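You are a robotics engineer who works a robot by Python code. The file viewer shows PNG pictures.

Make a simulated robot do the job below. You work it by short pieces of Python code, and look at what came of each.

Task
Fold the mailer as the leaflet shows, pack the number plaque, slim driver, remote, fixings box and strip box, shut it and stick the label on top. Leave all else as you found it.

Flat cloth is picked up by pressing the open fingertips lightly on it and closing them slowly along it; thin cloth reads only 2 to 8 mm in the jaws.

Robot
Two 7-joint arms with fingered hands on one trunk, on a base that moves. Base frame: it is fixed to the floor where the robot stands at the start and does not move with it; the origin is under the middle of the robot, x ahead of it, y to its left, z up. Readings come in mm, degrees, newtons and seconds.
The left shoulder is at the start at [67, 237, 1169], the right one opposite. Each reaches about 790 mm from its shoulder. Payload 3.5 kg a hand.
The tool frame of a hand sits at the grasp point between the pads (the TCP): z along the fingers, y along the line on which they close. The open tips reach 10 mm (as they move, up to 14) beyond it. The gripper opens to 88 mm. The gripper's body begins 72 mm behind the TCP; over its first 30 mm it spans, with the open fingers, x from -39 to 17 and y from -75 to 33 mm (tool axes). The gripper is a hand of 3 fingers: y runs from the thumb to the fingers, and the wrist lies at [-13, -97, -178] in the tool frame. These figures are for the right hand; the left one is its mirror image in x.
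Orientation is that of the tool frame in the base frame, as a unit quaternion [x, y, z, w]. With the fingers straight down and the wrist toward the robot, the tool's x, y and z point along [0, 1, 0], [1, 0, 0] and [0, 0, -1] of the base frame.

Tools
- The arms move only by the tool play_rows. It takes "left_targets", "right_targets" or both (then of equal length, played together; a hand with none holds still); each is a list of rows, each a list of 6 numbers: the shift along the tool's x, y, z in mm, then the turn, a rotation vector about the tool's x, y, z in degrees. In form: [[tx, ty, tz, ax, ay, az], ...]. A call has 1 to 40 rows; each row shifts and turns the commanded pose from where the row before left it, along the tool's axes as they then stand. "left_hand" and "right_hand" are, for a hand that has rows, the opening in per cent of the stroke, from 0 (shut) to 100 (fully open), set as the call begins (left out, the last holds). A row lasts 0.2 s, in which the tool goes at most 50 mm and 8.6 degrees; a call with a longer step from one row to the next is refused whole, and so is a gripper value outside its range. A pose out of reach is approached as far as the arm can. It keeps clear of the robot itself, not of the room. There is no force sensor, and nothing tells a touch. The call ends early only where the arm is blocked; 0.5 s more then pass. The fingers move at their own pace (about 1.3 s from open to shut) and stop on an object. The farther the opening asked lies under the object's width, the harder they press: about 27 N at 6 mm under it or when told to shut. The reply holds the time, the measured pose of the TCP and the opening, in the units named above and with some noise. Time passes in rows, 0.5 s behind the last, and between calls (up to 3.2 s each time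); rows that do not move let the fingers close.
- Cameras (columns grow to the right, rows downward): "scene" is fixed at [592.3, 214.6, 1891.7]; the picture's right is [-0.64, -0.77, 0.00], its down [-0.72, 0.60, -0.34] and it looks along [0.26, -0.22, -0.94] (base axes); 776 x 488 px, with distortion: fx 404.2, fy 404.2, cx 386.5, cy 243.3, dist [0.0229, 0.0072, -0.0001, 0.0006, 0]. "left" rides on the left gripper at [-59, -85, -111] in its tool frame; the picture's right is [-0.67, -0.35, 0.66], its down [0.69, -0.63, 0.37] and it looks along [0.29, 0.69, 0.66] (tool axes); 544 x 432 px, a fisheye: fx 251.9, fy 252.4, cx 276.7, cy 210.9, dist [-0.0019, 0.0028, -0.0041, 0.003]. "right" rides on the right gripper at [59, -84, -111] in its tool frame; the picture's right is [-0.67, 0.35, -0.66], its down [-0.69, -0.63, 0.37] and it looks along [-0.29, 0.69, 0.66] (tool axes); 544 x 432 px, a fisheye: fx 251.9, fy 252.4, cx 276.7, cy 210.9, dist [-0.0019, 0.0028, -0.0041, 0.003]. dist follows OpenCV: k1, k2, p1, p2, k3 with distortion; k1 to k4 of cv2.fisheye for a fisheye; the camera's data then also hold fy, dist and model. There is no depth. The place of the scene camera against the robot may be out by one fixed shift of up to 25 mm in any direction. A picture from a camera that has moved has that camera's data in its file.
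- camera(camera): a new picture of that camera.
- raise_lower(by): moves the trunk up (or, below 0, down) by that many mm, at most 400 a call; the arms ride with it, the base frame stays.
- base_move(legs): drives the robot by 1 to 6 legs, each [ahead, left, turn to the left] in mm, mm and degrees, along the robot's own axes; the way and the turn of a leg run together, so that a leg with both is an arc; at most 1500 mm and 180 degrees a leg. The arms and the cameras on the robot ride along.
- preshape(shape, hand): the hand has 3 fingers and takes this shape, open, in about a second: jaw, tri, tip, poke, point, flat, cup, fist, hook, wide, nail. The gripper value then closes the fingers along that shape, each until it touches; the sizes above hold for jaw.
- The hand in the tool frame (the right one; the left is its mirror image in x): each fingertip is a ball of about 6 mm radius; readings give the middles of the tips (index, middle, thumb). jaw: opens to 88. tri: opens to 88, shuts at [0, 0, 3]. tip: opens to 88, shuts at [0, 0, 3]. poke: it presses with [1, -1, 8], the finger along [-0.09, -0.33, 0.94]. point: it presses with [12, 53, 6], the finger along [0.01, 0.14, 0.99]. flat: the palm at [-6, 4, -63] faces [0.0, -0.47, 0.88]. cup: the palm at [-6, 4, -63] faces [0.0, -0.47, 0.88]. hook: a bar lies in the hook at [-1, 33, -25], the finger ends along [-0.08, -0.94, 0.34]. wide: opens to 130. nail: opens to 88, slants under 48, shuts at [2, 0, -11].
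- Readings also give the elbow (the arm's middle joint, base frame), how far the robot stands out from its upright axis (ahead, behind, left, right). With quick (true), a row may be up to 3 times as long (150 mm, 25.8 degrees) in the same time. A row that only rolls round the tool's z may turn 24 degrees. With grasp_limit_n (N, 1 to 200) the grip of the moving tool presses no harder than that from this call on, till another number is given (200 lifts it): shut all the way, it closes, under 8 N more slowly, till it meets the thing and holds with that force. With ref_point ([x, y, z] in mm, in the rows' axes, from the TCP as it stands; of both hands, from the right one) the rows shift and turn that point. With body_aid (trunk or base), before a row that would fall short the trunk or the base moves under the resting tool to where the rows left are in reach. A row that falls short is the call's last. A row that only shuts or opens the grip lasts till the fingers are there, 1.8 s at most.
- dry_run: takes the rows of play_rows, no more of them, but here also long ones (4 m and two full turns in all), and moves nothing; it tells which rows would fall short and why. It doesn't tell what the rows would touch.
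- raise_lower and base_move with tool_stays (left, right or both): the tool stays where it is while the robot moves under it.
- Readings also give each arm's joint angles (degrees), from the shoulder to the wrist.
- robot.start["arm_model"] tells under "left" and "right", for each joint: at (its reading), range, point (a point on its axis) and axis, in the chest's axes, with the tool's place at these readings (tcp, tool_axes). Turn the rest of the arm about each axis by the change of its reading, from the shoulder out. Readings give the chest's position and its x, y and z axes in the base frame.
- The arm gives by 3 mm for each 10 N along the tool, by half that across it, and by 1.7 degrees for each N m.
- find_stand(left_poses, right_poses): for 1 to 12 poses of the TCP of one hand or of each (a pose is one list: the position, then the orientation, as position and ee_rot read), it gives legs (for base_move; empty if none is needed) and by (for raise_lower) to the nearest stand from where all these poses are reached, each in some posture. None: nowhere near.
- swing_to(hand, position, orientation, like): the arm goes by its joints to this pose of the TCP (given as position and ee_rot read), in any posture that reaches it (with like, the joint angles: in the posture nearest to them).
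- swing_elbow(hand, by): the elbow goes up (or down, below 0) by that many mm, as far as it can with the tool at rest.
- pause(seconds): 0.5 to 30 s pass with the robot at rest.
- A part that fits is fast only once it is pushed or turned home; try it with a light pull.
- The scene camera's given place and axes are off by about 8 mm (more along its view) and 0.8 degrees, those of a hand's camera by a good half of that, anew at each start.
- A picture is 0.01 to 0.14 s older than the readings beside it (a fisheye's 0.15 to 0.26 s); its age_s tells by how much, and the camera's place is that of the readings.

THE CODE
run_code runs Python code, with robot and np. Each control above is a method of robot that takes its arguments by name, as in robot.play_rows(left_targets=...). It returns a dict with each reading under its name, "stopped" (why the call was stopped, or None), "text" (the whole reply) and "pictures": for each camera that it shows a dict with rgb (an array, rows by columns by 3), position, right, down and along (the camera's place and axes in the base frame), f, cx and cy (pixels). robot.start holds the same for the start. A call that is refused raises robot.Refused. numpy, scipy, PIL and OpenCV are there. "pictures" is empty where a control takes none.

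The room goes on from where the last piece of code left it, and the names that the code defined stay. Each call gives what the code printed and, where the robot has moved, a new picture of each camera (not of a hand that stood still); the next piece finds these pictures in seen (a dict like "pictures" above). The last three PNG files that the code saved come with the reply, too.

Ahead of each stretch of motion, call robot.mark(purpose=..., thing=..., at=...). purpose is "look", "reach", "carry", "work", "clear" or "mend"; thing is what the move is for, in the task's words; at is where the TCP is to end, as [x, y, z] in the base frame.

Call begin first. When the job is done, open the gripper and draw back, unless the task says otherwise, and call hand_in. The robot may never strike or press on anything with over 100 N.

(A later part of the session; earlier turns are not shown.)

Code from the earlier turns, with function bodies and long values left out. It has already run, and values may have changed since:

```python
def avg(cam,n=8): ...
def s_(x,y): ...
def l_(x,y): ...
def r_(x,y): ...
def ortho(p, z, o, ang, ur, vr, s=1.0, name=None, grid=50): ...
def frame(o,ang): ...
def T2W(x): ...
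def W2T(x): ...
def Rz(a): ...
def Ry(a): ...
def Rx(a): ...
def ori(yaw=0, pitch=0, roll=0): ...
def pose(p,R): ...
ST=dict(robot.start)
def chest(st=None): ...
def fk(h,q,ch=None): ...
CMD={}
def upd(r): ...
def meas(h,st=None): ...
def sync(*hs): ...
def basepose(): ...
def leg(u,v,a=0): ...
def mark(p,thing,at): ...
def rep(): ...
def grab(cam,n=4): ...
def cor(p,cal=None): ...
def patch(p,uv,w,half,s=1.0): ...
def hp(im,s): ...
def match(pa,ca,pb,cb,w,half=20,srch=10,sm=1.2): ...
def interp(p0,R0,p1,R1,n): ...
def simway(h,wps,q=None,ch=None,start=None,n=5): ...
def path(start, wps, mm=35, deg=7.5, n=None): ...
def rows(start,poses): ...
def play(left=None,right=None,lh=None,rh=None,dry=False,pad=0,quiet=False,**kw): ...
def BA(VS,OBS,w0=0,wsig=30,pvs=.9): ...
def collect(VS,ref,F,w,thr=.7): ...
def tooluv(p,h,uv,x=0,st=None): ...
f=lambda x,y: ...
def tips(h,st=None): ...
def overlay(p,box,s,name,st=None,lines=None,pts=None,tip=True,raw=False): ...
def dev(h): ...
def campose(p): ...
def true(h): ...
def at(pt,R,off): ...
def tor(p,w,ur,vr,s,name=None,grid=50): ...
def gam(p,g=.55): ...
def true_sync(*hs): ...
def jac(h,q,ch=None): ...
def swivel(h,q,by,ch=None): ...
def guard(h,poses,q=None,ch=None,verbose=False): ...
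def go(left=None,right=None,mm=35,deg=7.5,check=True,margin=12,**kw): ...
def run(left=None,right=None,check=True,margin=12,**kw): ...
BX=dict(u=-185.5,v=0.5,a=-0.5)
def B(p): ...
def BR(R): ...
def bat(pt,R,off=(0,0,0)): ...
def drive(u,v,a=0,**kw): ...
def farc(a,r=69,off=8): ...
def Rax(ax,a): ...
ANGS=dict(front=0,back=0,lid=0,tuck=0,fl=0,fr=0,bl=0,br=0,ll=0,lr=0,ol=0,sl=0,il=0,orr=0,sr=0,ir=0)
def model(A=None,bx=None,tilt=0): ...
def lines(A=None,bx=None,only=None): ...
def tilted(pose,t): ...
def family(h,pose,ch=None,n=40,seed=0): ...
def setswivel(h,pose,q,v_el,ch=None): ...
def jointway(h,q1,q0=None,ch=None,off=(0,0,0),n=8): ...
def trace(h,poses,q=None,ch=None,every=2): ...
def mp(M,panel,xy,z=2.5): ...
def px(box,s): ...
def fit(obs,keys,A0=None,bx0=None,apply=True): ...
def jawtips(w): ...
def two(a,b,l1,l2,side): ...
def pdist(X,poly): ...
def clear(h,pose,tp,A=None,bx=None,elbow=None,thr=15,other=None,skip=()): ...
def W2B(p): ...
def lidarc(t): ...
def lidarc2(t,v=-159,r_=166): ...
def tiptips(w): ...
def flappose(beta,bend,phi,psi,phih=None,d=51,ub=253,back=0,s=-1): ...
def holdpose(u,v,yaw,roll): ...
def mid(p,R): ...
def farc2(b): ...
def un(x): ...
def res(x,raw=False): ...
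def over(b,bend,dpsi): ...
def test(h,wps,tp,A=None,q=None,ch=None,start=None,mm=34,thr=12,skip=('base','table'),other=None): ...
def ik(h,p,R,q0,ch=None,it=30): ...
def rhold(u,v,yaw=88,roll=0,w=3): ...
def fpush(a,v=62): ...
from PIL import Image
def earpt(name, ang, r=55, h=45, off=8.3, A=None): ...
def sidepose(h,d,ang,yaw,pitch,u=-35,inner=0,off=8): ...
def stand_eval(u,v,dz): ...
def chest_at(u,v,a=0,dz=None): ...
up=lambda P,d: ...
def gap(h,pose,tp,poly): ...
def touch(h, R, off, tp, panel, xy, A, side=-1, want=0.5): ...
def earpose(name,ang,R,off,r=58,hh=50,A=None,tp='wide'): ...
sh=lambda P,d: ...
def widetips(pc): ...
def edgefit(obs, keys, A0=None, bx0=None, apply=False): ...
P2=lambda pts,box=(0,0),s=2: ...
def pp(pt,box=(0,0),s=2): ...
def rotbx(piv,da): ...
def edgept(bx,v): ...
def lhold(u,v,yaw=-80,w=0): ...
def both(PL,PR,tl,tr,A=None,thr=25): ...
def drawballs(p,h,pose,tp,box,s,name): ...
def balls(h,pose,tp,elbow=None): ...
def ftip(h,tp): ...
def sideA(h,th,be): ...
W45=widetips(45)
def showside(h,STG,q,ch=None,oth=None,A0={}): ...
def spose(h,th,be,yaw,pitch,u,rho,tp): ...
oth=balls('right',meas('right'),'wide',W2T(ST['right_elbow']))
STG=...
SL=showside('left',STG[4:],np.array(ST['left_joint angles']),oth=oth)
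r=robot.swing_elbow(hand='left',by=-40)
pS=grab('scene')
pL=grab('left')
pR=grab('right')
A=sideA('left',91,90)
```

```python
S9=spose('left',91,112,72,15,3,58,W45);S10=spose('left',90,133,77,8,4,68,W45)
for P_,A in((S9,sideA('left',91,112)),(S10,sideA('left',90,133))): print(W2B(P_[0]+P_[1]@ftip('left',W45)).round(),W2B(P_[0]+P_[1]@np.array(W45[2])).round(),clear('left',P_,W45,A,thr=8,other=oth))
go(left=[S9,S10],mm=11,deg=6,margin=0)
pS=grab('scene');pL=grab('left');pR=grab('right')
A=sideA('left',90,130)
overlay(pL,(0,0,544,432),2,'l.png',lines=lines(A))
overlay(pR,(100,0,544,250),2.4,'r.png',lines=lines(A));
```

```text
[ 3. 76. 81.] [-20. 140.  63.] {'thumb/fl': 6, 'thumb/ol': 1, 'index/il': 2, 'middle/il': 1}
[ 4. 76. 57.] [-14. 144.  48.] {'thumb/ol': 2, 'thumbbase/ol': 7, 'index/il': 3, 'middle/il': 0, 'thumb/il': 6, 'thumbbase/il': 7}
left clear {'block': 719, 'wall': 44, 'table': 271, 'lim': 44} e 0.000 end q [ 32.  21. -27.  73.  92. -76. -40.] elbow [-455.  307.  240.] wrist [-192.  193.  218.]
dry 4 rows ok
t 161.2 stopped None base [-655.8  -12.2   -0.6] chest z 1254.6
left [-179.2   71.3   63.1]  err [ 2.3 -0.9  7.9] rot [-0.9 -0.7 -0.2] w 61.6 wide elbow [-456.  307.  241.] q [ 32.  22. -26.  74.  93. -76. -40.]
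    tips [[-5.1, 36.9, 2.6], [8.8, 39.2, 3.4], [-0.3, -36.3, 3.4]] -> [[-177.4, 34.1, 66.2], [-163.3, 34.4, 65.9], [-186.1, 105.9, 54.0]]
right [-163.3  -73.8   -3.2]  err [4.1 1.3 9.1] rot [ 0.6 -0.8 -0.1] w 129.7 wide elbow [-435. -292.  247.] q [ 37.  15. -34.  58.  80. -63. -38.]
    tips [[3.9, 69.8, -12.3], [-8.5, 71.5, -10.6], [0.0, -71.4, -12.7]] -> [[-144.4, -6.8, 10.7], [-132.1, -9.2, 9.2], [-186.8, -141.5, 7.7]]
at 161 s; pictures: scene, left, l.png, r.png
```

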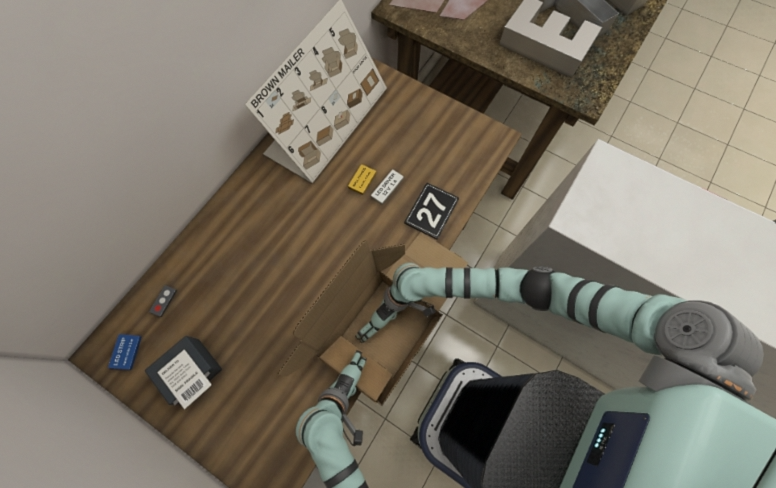

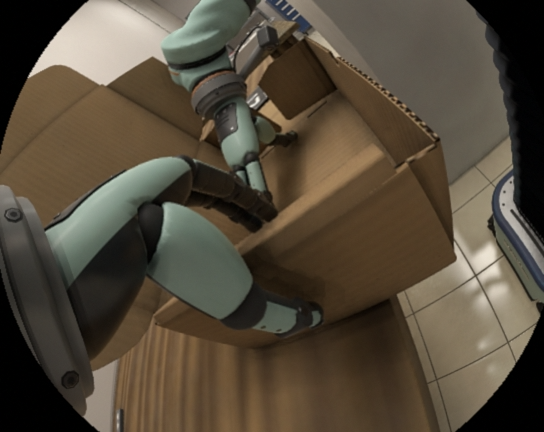

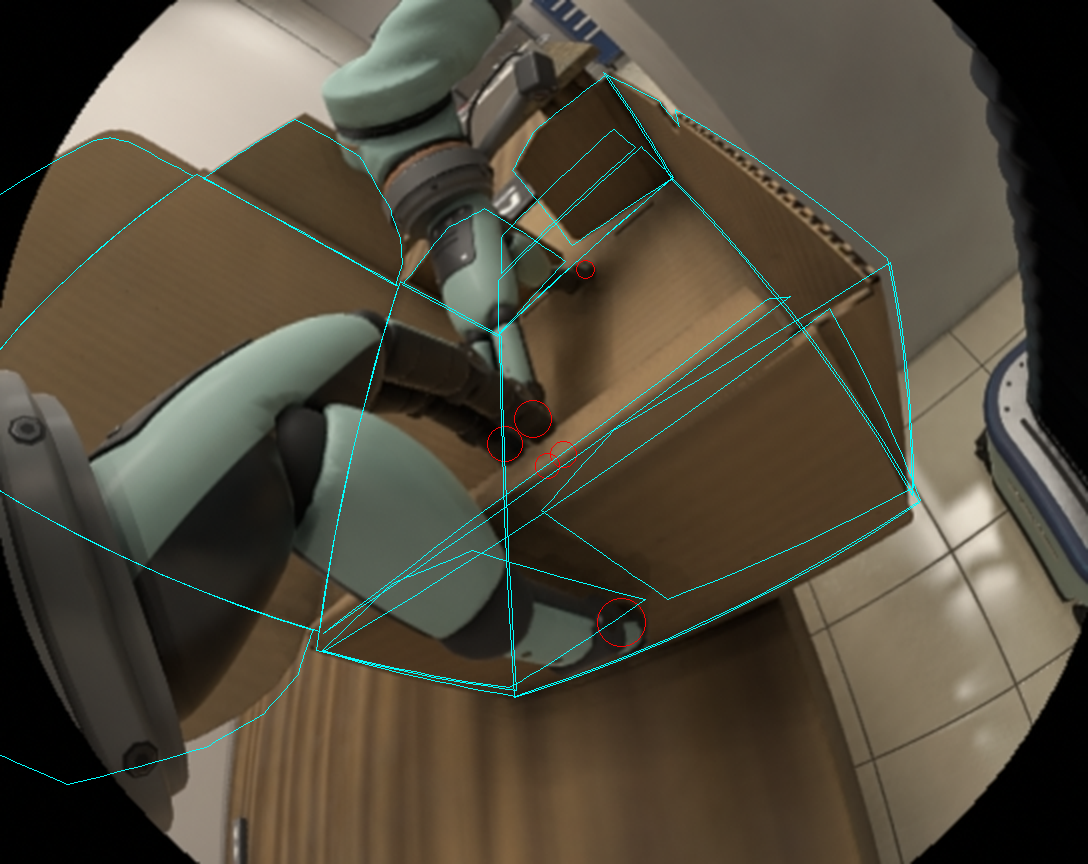

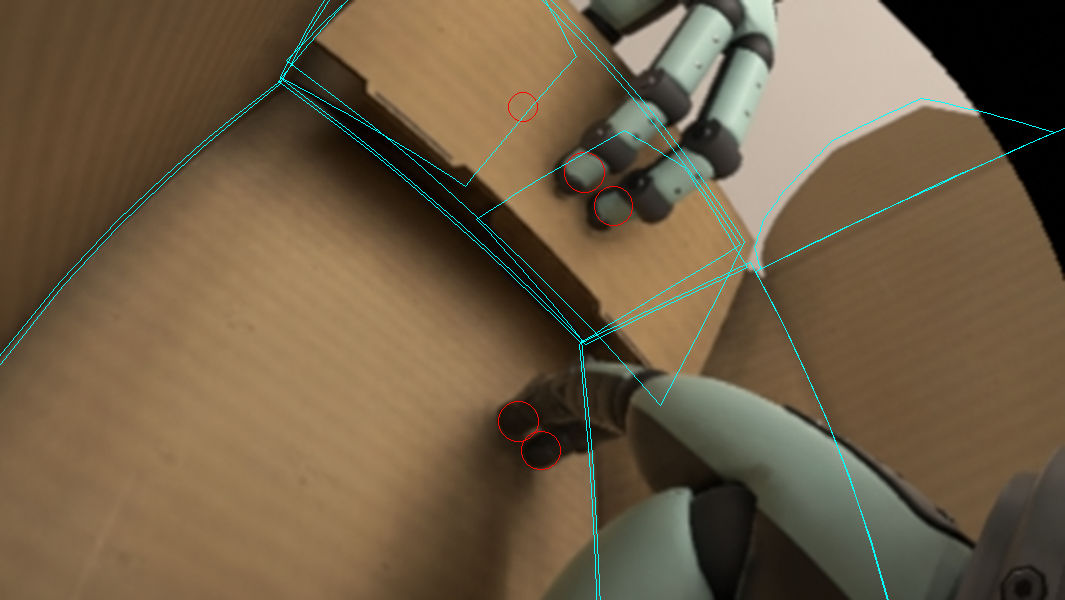

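```python
pR=grab('right',8);pL=grab('left',8)
overlay(gam(pR,.5),(180,0,460,190),4,'r.png',tip=False)
overlay(gam(pL,.6),(130,110,480,360),3,'l.png',tip=False)
_=fit([(pR,'il',(-81,314),pp((315,40),(100,0),2.4)),(pR,'il',(-63.5,314),pp((368,80),(100,0),2.4)),(pR,'il',(-28.5,314),pp((470,170),(100,0),2.4)),(pR,'il',(28.5,314),pp((600,302),(100,0),2.4)),(pL,'il',(-81,314),pp((752,289)))],['sl','il'],dict(ol=90,sl=40,il=85),apply=False)
_=fit([(pL,'front',(-174,129.5),pp((878,280)))],['front'],apply=False)
```

```text
{'sl': 36.5, 'il': 88.5} res [-4.3 -1.1 -4.1 -0.8 -4.3 -2.5 -2.1 -1.7 -0.  -5.1]
{'front': 81.6} res [-0.8 -7.3]
at 161 s; pictures: r.png, l.png
```

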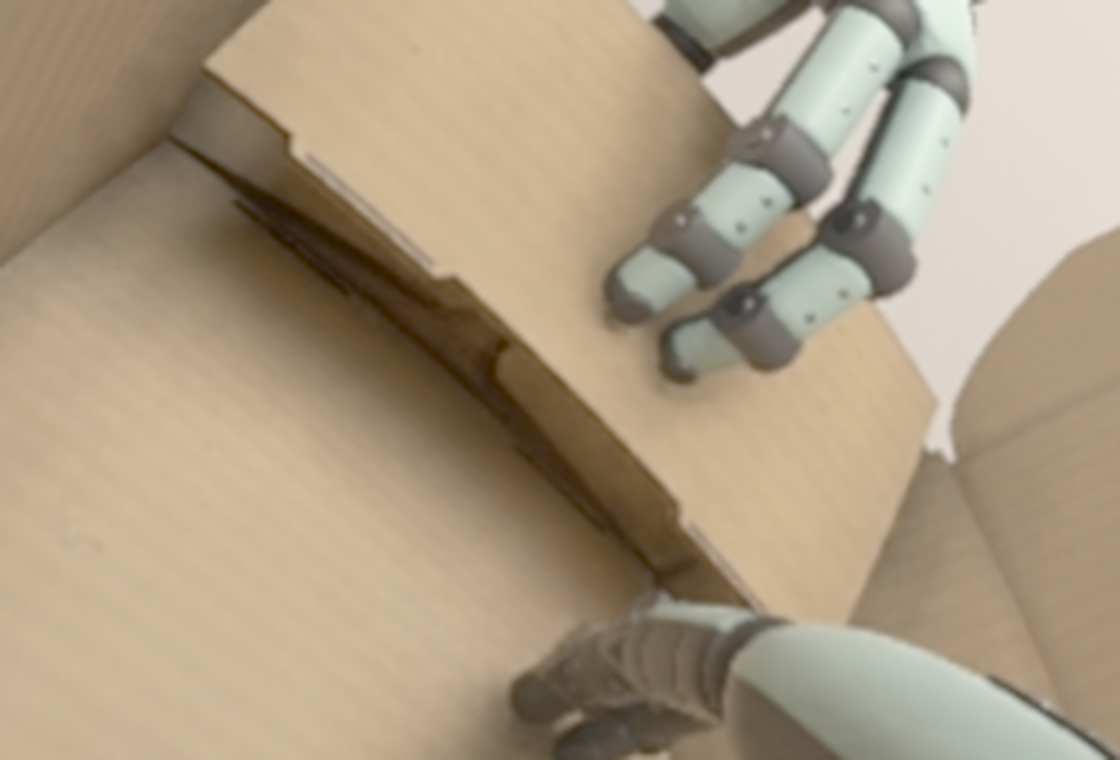

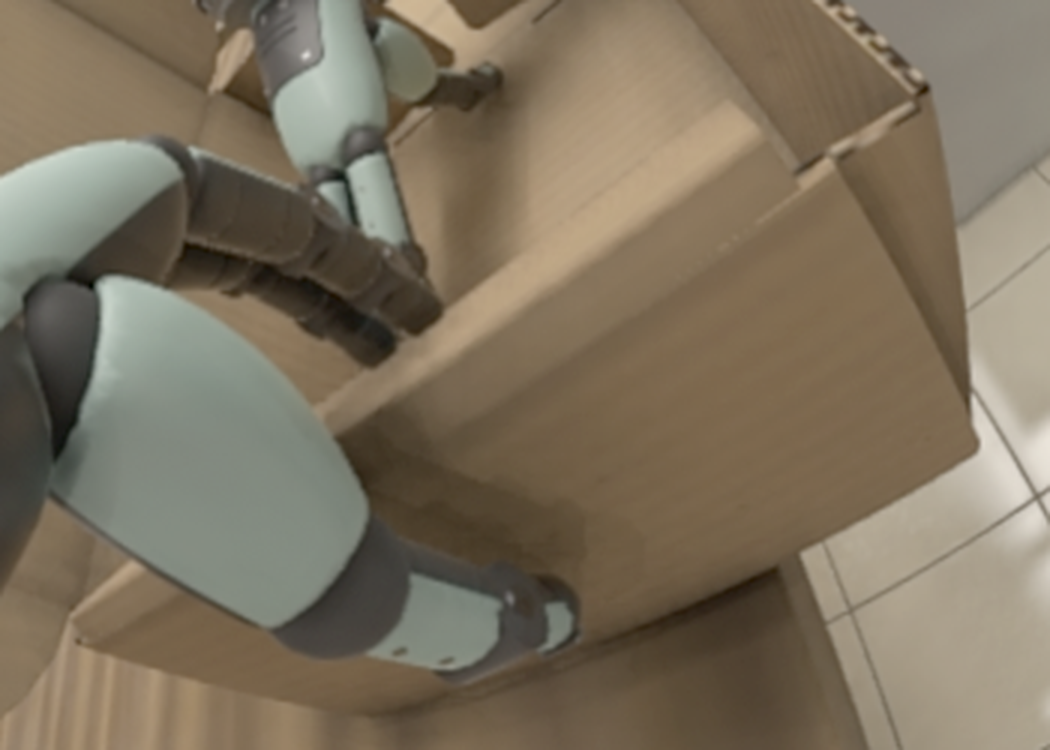

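```python
pR=grab('right',12);g=gam(pR,.42)
ims=[]
for A in (dict(bl=95,back=83),dict(bl=101,back=83),dict(bl=106,back=82)):
    ims.append(overlay(g,(270,55,370,165),5,None,lines=lines(A,only=['bl','fl']),tip=False))
ims.append(overlay(g,(270,55,370,165),5,None,tip=False))
im=Image.new('RGB',(1000,1100))
for i,x in enumerate(ims): im.paste(x,(500*(i%2),550*(i//2)))
im.save('r.png')
overlay(gam(grab('left',8),.7),(300,120,470,280),6,'l.png',lines=lines(dict(ol=90,sl=50,il=75),only=['ol','il','fl','front']),tip=False);
```

```text
at 161 s; pictures: r.png, l.png
```

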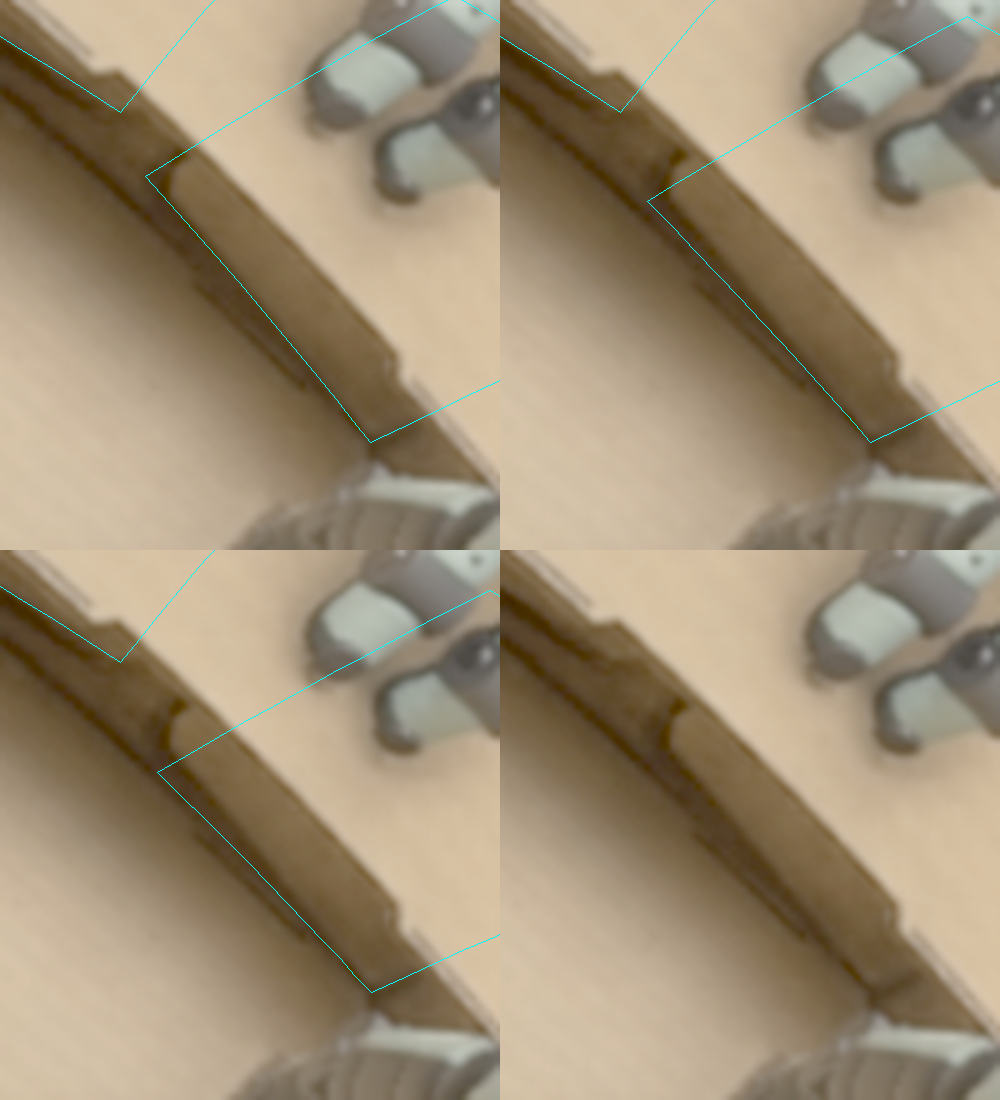

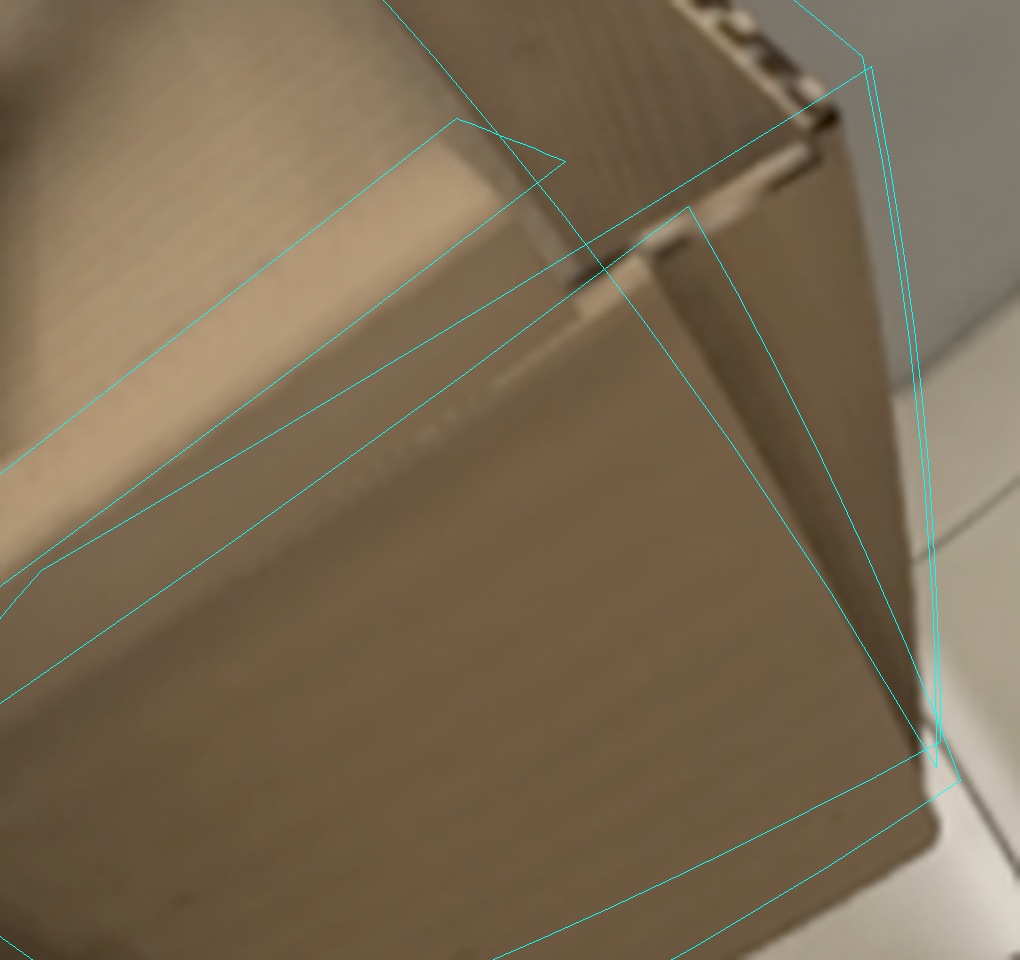

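```python
ANGS.update(ol=90,sl=42,il=85,bl=95,back=83)
M=model()
pt=mp(M,'fr',(-(86.5+58),-(129.5+55)),z=1.25);print(W2B(pt).round(1))
Rq=BR(Ry(-5)@ori(88,0));GE=at(pt,Rq,[0,0,3])
def rigid(P,panel,A0,A1):
    D=model(A1)['T'+panel]@np.linalg.inv(model(A0)['T'+panel]);return (D[:3,:3]@P[0]+D[:3,3],D[:3,:3]@P[1])
GE2=rigid(GE,'fr',dict(front=80),dict(front=92))
c=CMD['right'];othL=balls('left',meas('left'),W45,W2T(ST['left_elbow']))
rwa=[(c[0]+[0,-2,30],c[1],18)]
rwb=[(c[0]+[-14,-25,105],ori(78,0)),up(GE,52),GE+(20,)]
test('right',rwa,'wide',other=othL,thr=14);test('right',rwb,'wide',start=rwa[0][:2],other=othL,thr=14);test('right',rwb,widetips(35),start=rwa[0][:2],other=othL,thr=14)
print(clear('right',GE,'shut',other=othL,thr=20),clear('right',GE2,'shut',dict(front=91),other=othL,thr=20))
```

```text
[ -42.6 -125.    68.1]
2 rows {'thumb/fr': 8, 'thumb/br': 13}
right clear {'block': 130, 'wall': 546, 'table': 266, 'lim': 38} e 0.001 end q [ 37.  17. -35.  63.  80. -67. -33.] elbow [-439. -303.  250.] wrist [-188. -175.  194.]
8 rows {'thumb/fr': -1, 'thumb/br': 13}
right clear {'block': 60, 'wall': 556, 'table': 270, 'lim': 43} e 0.001 end q [ 27.  33. -30.  89.  93. -82. -37.] elbow [-489. -395.  252.] wrist [-236. -258.  249.]
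8 rows {'thumb/fr': 12}
right clear {'block': 60, 'wall': 556, 'table': 270, 'lim': 43} e 0.001 end q [ 27.  33. -30.  89.  93. -82. -37.] elbow [-489. -395.  252.] wrist [-236. -258.  249.]
{'index/fr': -2, 'middle/fr': -4, 'thumb/fr': 1} {'index/fr': -2, 'middle/fr': -4, 'thumb/fr': 1, 'wrist/lr': 11, 'flange/lr': 18}
at 161 s; pictures: none, as the robot has not moved
```

```python
mark('mend','front right ear',GE[0])
go(right=rwa,quiet=True)
go(right=rwb,rh=35,mm=30)
pS=grab('scene');pL=grab('left');pR=grab('right')
overlay(pL,(0,0,544,432),2,'l.png',lines=lines())
overlay(pR,(0,0,544,432),2,'r.png',lines=lines());
```

```text
right clear {'block': 130, 'wall': 546, 'table': 266, 'lim': 38} e 0.001 end q [ 37.  17. -35.  63.  80. -67. -33.] elbow [-439. -303.  250.] wrist [-188. -175.  194.]
dry 2 rows ok
right clear {'block': 60, 'wall': 556, 'table': 270, 'lim': 43} e 0.001 end q [ 27.  34. -31.  90.  93. -81. -36.] elbow [-489. -396.  252.] wrist [-236. -258.  249.]
dry 8 rows ok
t 164.9 stopped None base [-655.8  -12.2   -0.6] chest z 1254.3
left [-179.9   72.3   59.2]  err [1.6 0.1 4. ] rot [-0.5 -0.4 -0.2] w 57.1 wide elbow [-455.  311.  242.] q [ 32.  22. -27.  75.  92. -77. -39.]
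    tips [[-6.3, 34.6, 3.0], [9.7, 34.7, 3.0], [-0.4, -35.7, 2.0]] -> [[-179.7, 37.1, 61.3], [-163.9, 40.0, 61.4], [-186.8, 106.7, 51.9]]
right [-224.3 -162.    70.8]  err [ 2.3 -0.5 -0.4] rot [-0.  -0.2  0.1] w 45.9 wide elbow [-489. -399.  252.] q [ 27.  34. -31.  91.  93. -81. -36.]
    tips [[5.5, 29.7, 2.8], [-8.7, 29.0, 3.2], [2.0, -29.5, 2.7]] -> [[-227.5, -132.0, 67.6], [-213.4, -133.7, 68.5], [-228.1, -191.3, 67.8]]
at 165 s; pictures: scene, right, left, l.png, r.png
```

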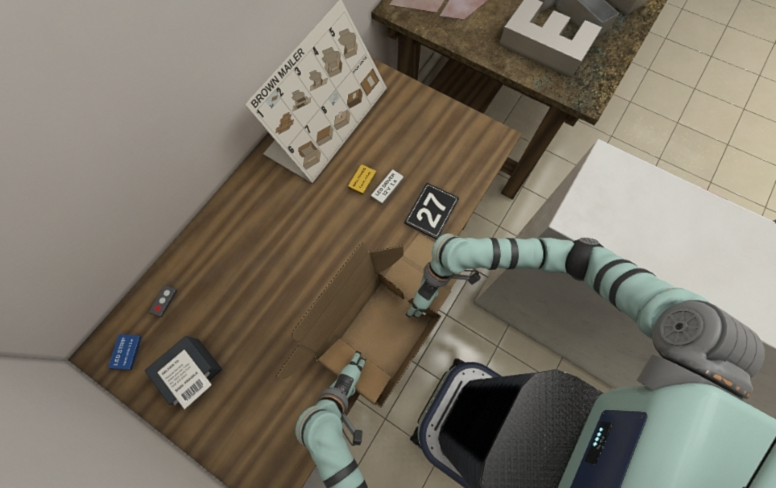

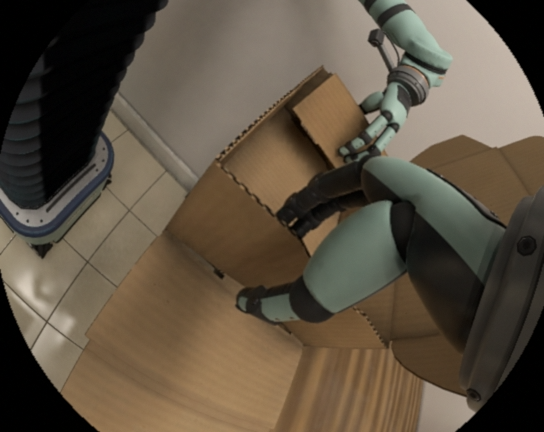

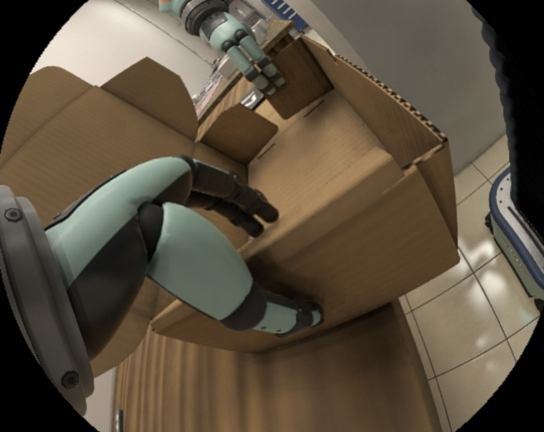

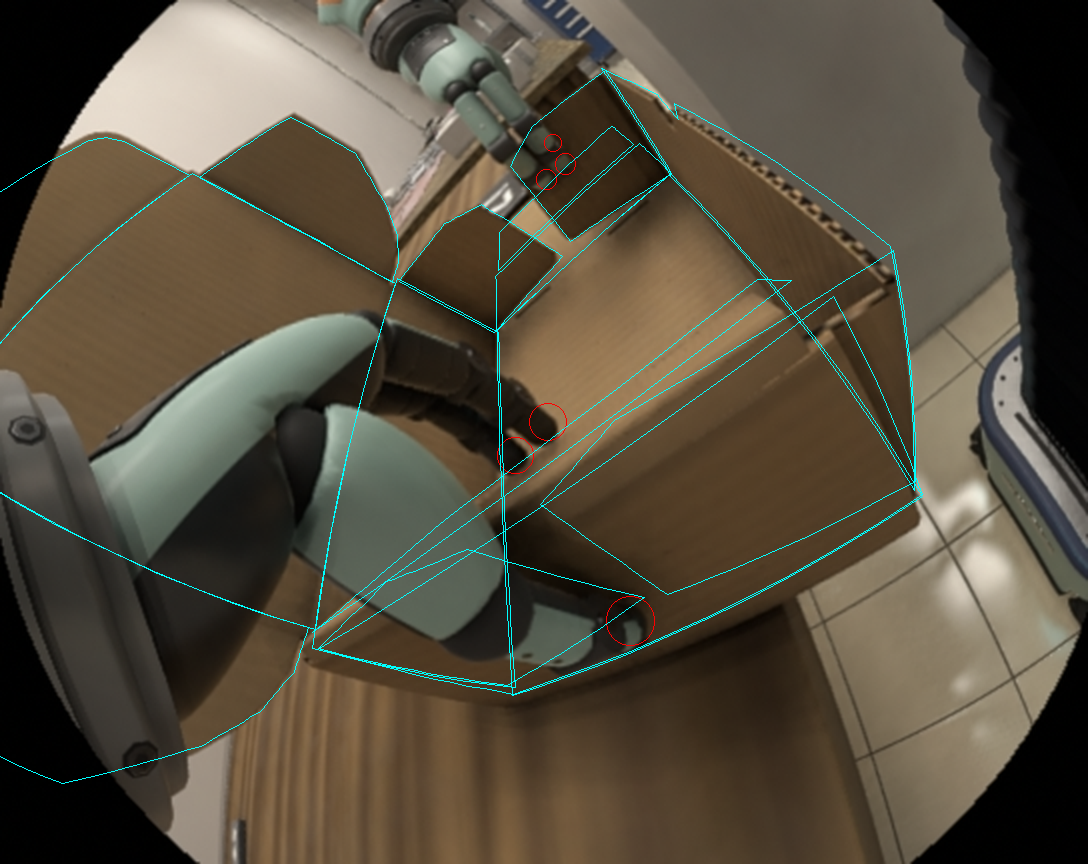

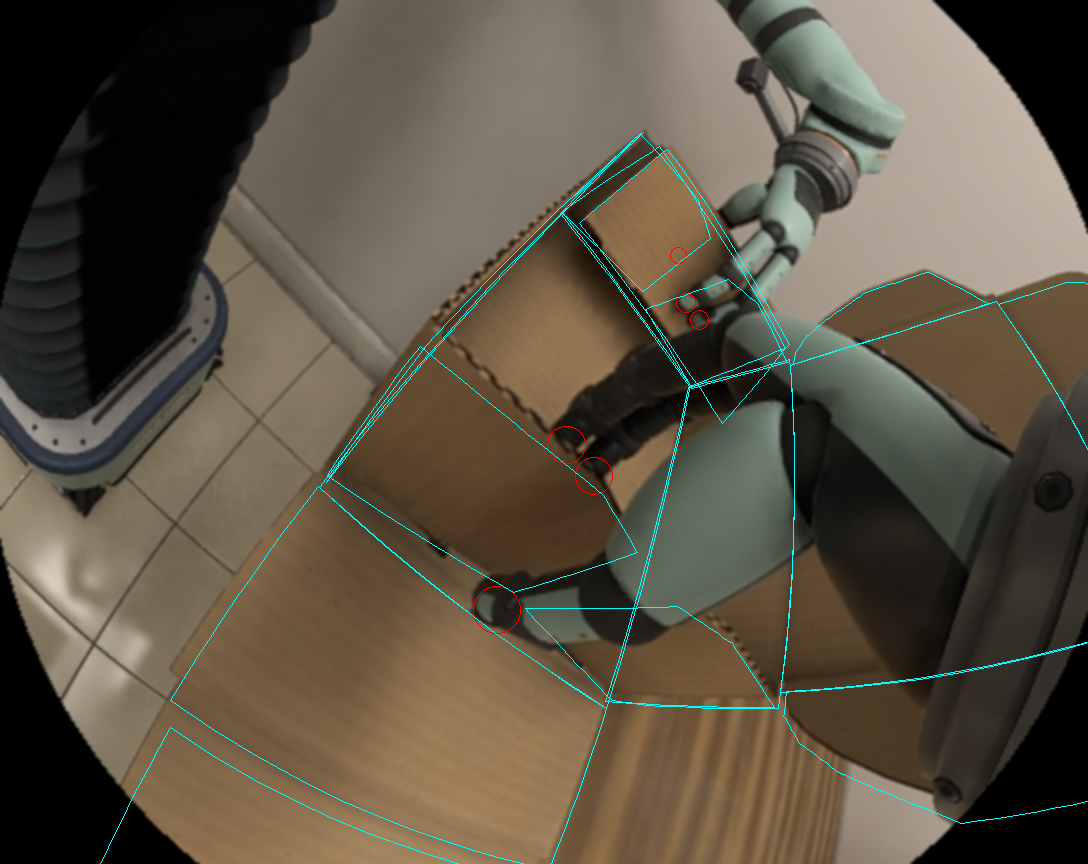

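```python
obs=[(pR,'orr',(-87,-221),pp((170,667))),(pR,'orr',(87,-133),pp((604,697))),(pR,'front',(-174,-129.5),pp((433,320))),(pR,'fr',(-156,-212),pp((622,516))),(pR,'front',(-174,129.5),pp((645,131))),(pR,'br',(172,-129.5),pp((778,696))),
(pL,'front',(-174,129.5),pp((890,286))),(pL,'ol',(-87,133),pp((918,520))),(pL,'front',(-174,-129.5),pp((604,72))),(pL,'base',(86.5,-131),pp((497,332)))]
obs.pop(3)
_=fit(obs,['u','v','a','front','back'])
overlay(pR,(0,0,544,432),2,'r.png',lines=lines())
overlay(pL,(0,0,544,432),2,'l.png',lines=lines())
overlay(pS,(250,220,500,488),4,'s.png',lines=lines());
```

```text
{'u': -178.3, 'v': -33.8, 'a': -3.6, 'front': 80.1, 'back': 86.2} res [-0.9  2.5  0.5  3.2  1.1  0.7  2.6  2.6 -3.8  1.   2.3  0.1  0.7  0.8  1.3 -2.6  1.1 -0.4]
at 165 s; pictures: r.png, l.png, s.png
```

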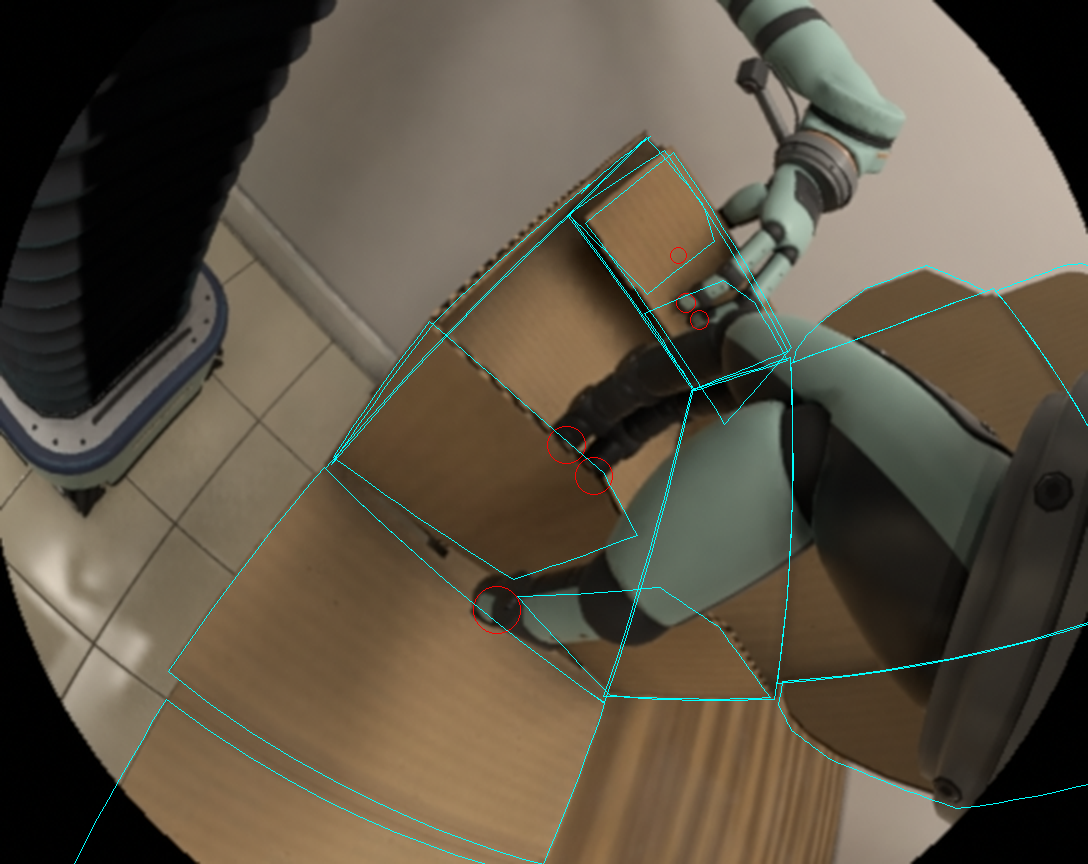

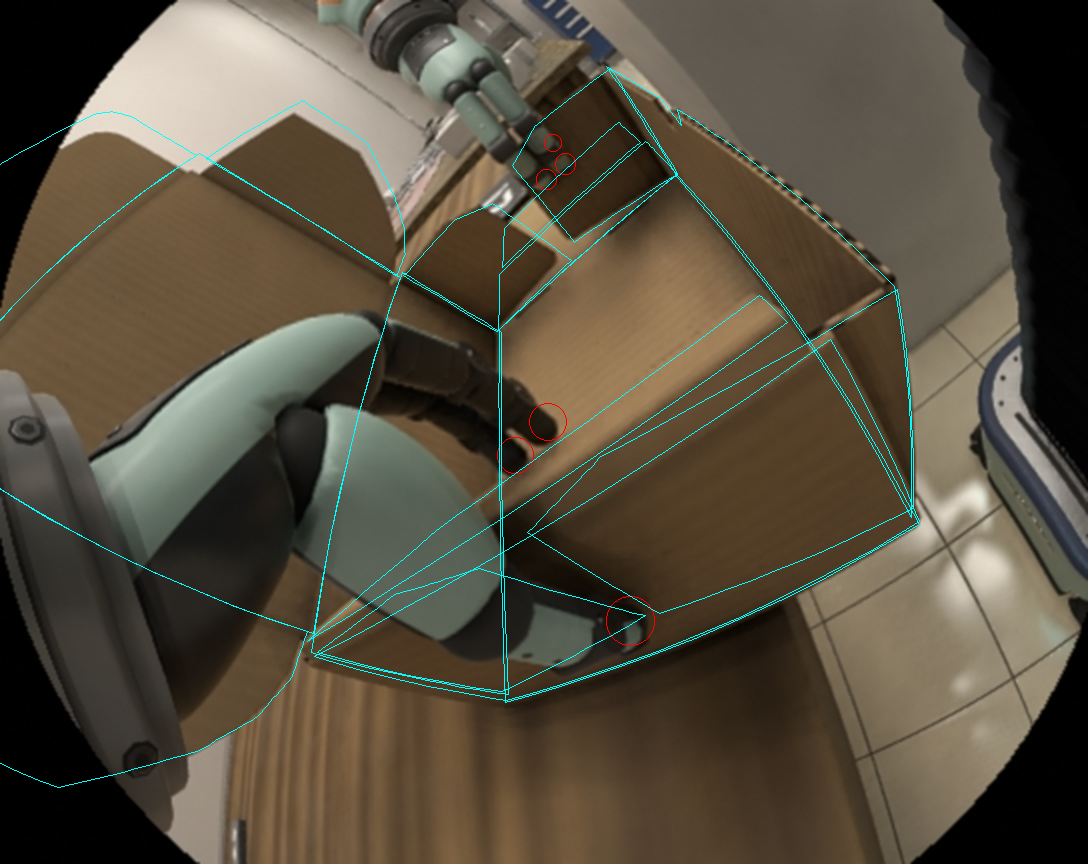

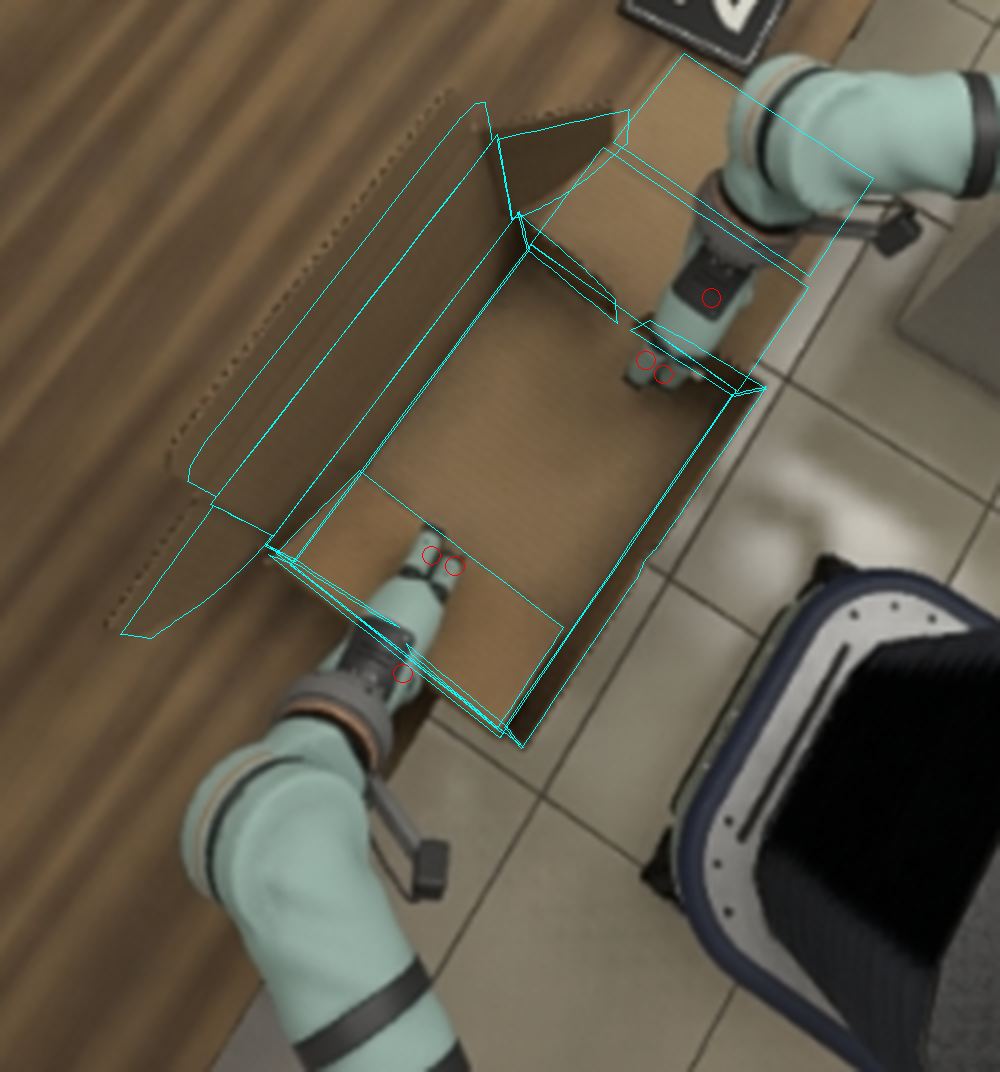

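```python
ANGS.update(back=82.5,front=80)
pt=mp(model(),'fr',(-(86.5+58),-(129.5+55)),z=1.25);GE=at(pt-[1.5,0,0],BR(Ry(-5)@ori(89,0)),[0,0,3])
GE2=rigid(GE,'fr',dict(front=80),dict(front=93));GE2=sh(GE2,[0,0,-2.5])
print(GE[0]-CMD['right'][0],GE2[0]-GE[0])
mark('mend','front wall',GE2[0])
run(right=[GE]*3,rh=0,quiet=True,check=False);print(ST['right_gripper_width'],dev('right'))
go(right=[GE2],mm=5,deg=3.5)
pL=grab('left');pR=grab('right')
A=dict(front=90)
overlay(pL,(0,0,544,432),2,'l.png',lines=lines(A))
overlay(pR,(0,0,544,432),2,'r.png',lines=lines(A));
```

```text
[-3.65315796  5.65326418 -0.        ] [ 14.55368921  -0.90890218 -13.7661008 ]
21.0 (array([ 1.5, -0.7,  1.5]), array([-0.03, -0.2 ,  0.2 ]))
right clear {'block': 64, 'wall': 626, 'table': 285, 'lim': 52} e 0.000 end q [ 35.  30. -34.  73. 105. -89. -35.] elbow [-448. -370.  267.] wrist [-186. -256.  232.]
dry 5 rows ok
t 167.8 stopped None base [-655.8  -12.2   -0.6] chest z 1253.3
left [-179.2   73.5   56.3]  err [2.4 1.2 1.1] rot [ 0.1 -0.1  0.1] w 55.6 wide elbow [-455.  311.  242.] q [ 32.  22. -27.  74.  92. -77. -39.]
    tips [[-6.3, 34.6, 3.0], [8.5, 32.8, 3.9], [-0.9, -34.8, 1.8]] -> [[-178.7, 38.2, 58.1], [-164.5, 42.7, 57.0], [-186.6, 106.9, 49.7]]
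right [-212.3 -157.6   59.8]  err [ 3.5 -0.8  2.4] rot [ 0. -0. -0.] w 0.0 wide elbow [-447. -375.  267.] q [ 35.  31. -34.  75. 105. -89. -34.]
    tips [[5.4, 3.0, 3.3], [-10.8, 4.9, 2.0], [-1.1, -5.9, 1.5]] -> [[-217.8, -154.1, 57.2], [-201.5, -153.5, 56.3], [-211.9, -163.5, 58.1]]
at 168 s; pictures: scene, right, left, l.png, r.png
```

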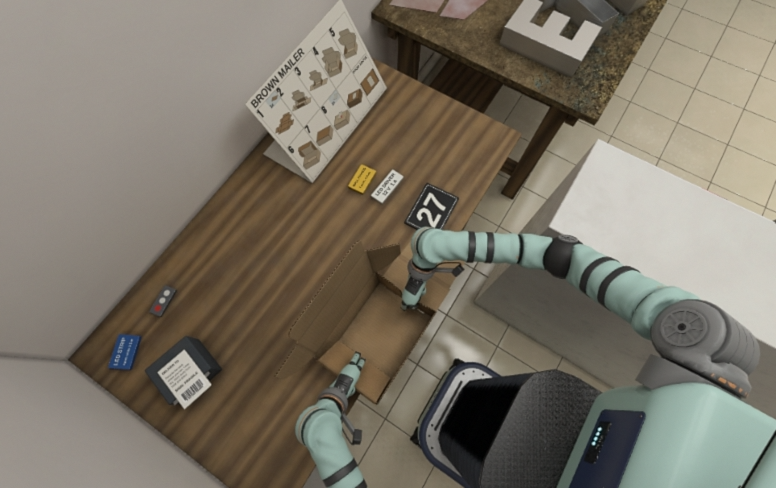

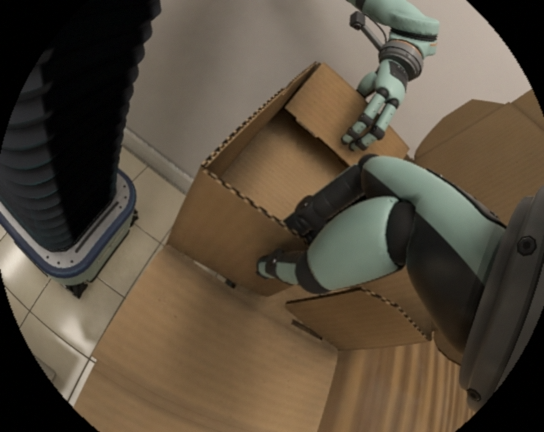

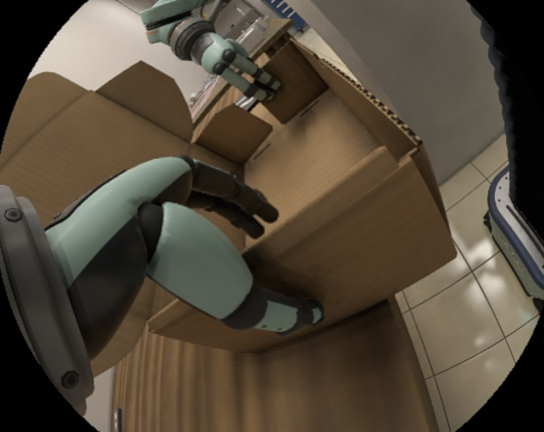

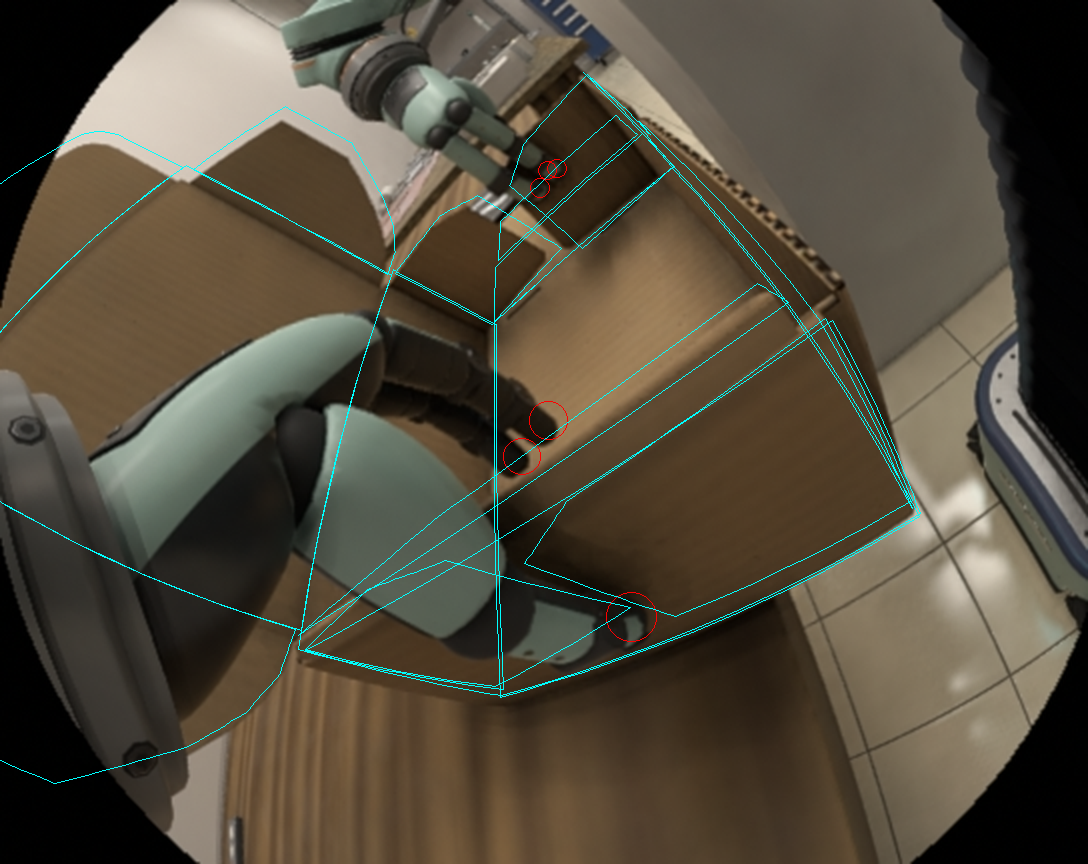

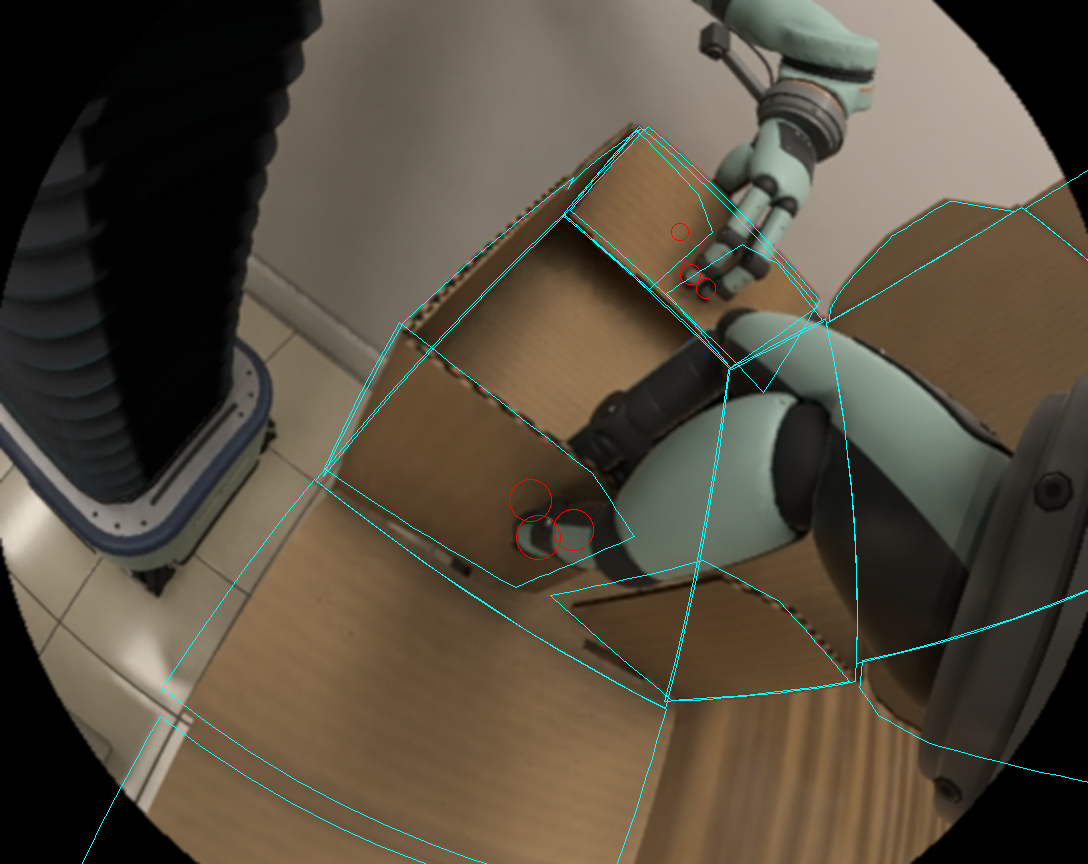

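```python
c=CMD['left'];Rf=BR(ori(-80,3));
tgt=(c[0]+Rz(BX['a'])@np.array([-1,22.5,-13]),Rf);print(W2B(tgt[0]).round(1))
mark('work','left inner wall',tgt[0])
run(left=path(c,[tgt],n=6),lh=0,pad=3)
pL=grab('left');pR=grab('right')
A=dict(front=88,ol=90,sl=90,il=90)
overlay(pL,(0,0,544,432),2,'l.png',lines=lines(A))
overlay(gam(pR,.7),(250,30,450,210),5.4,'r.png',lines=lines(A,only=['il']),tip=False);
```

```text
[-10.8 128.1  42.2]
left clear {'block': 722, 'wall': 52, 'table': 268, 'lim': 45} e 0.000 end q [ 34.  23. -28.  70.  93. -81. -42.] elbow [-444.  312.  248.] wrist [-180.  202.  215.]
dry 6 rows ok
t 169.6 stopped None base [-655.8  -12.2   -0.6] chest z 1253.9
left [-179.2   93.6   46.4]  err [ 1.9 -1.2  4.2] rot [-0.4 -0.  -0.1] w 41.5 wide elbow [-445.  311.  249.] q [ 34.  23. -28.  70.  94. -81. -42.]
    tips [[-5.2, 28.2, 4.2], [9.2, 30.5, 3.0], [-1.7, -24.0, 3.2]] -> [[-181.3, 64.8, 43.8], [-166.7, 64.1, 45.2], [-183.5, 117.0, 41.8]]
right [-215.2 -156.9   59.3]  err [ 0.6 -0.2  1.9] rot [ 0.1 -0.2 -0. ] w 0.0 wide elbow [-447. -375.  267.] q [ 35.  31. -34.  75. 105. -89. -34.]
    tips [[5.3, 4.0, 4.1], [-10.6, 3.2, 1.5], [-0.1, -5.5, 1.9]] -> [[-220.7, -152.5, 55.9], [-204.7, -154.5, 56.3], [-215.8, -162.4, 57.4]]
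at 170 s; pictures: scene, left, l.png, r.png
```

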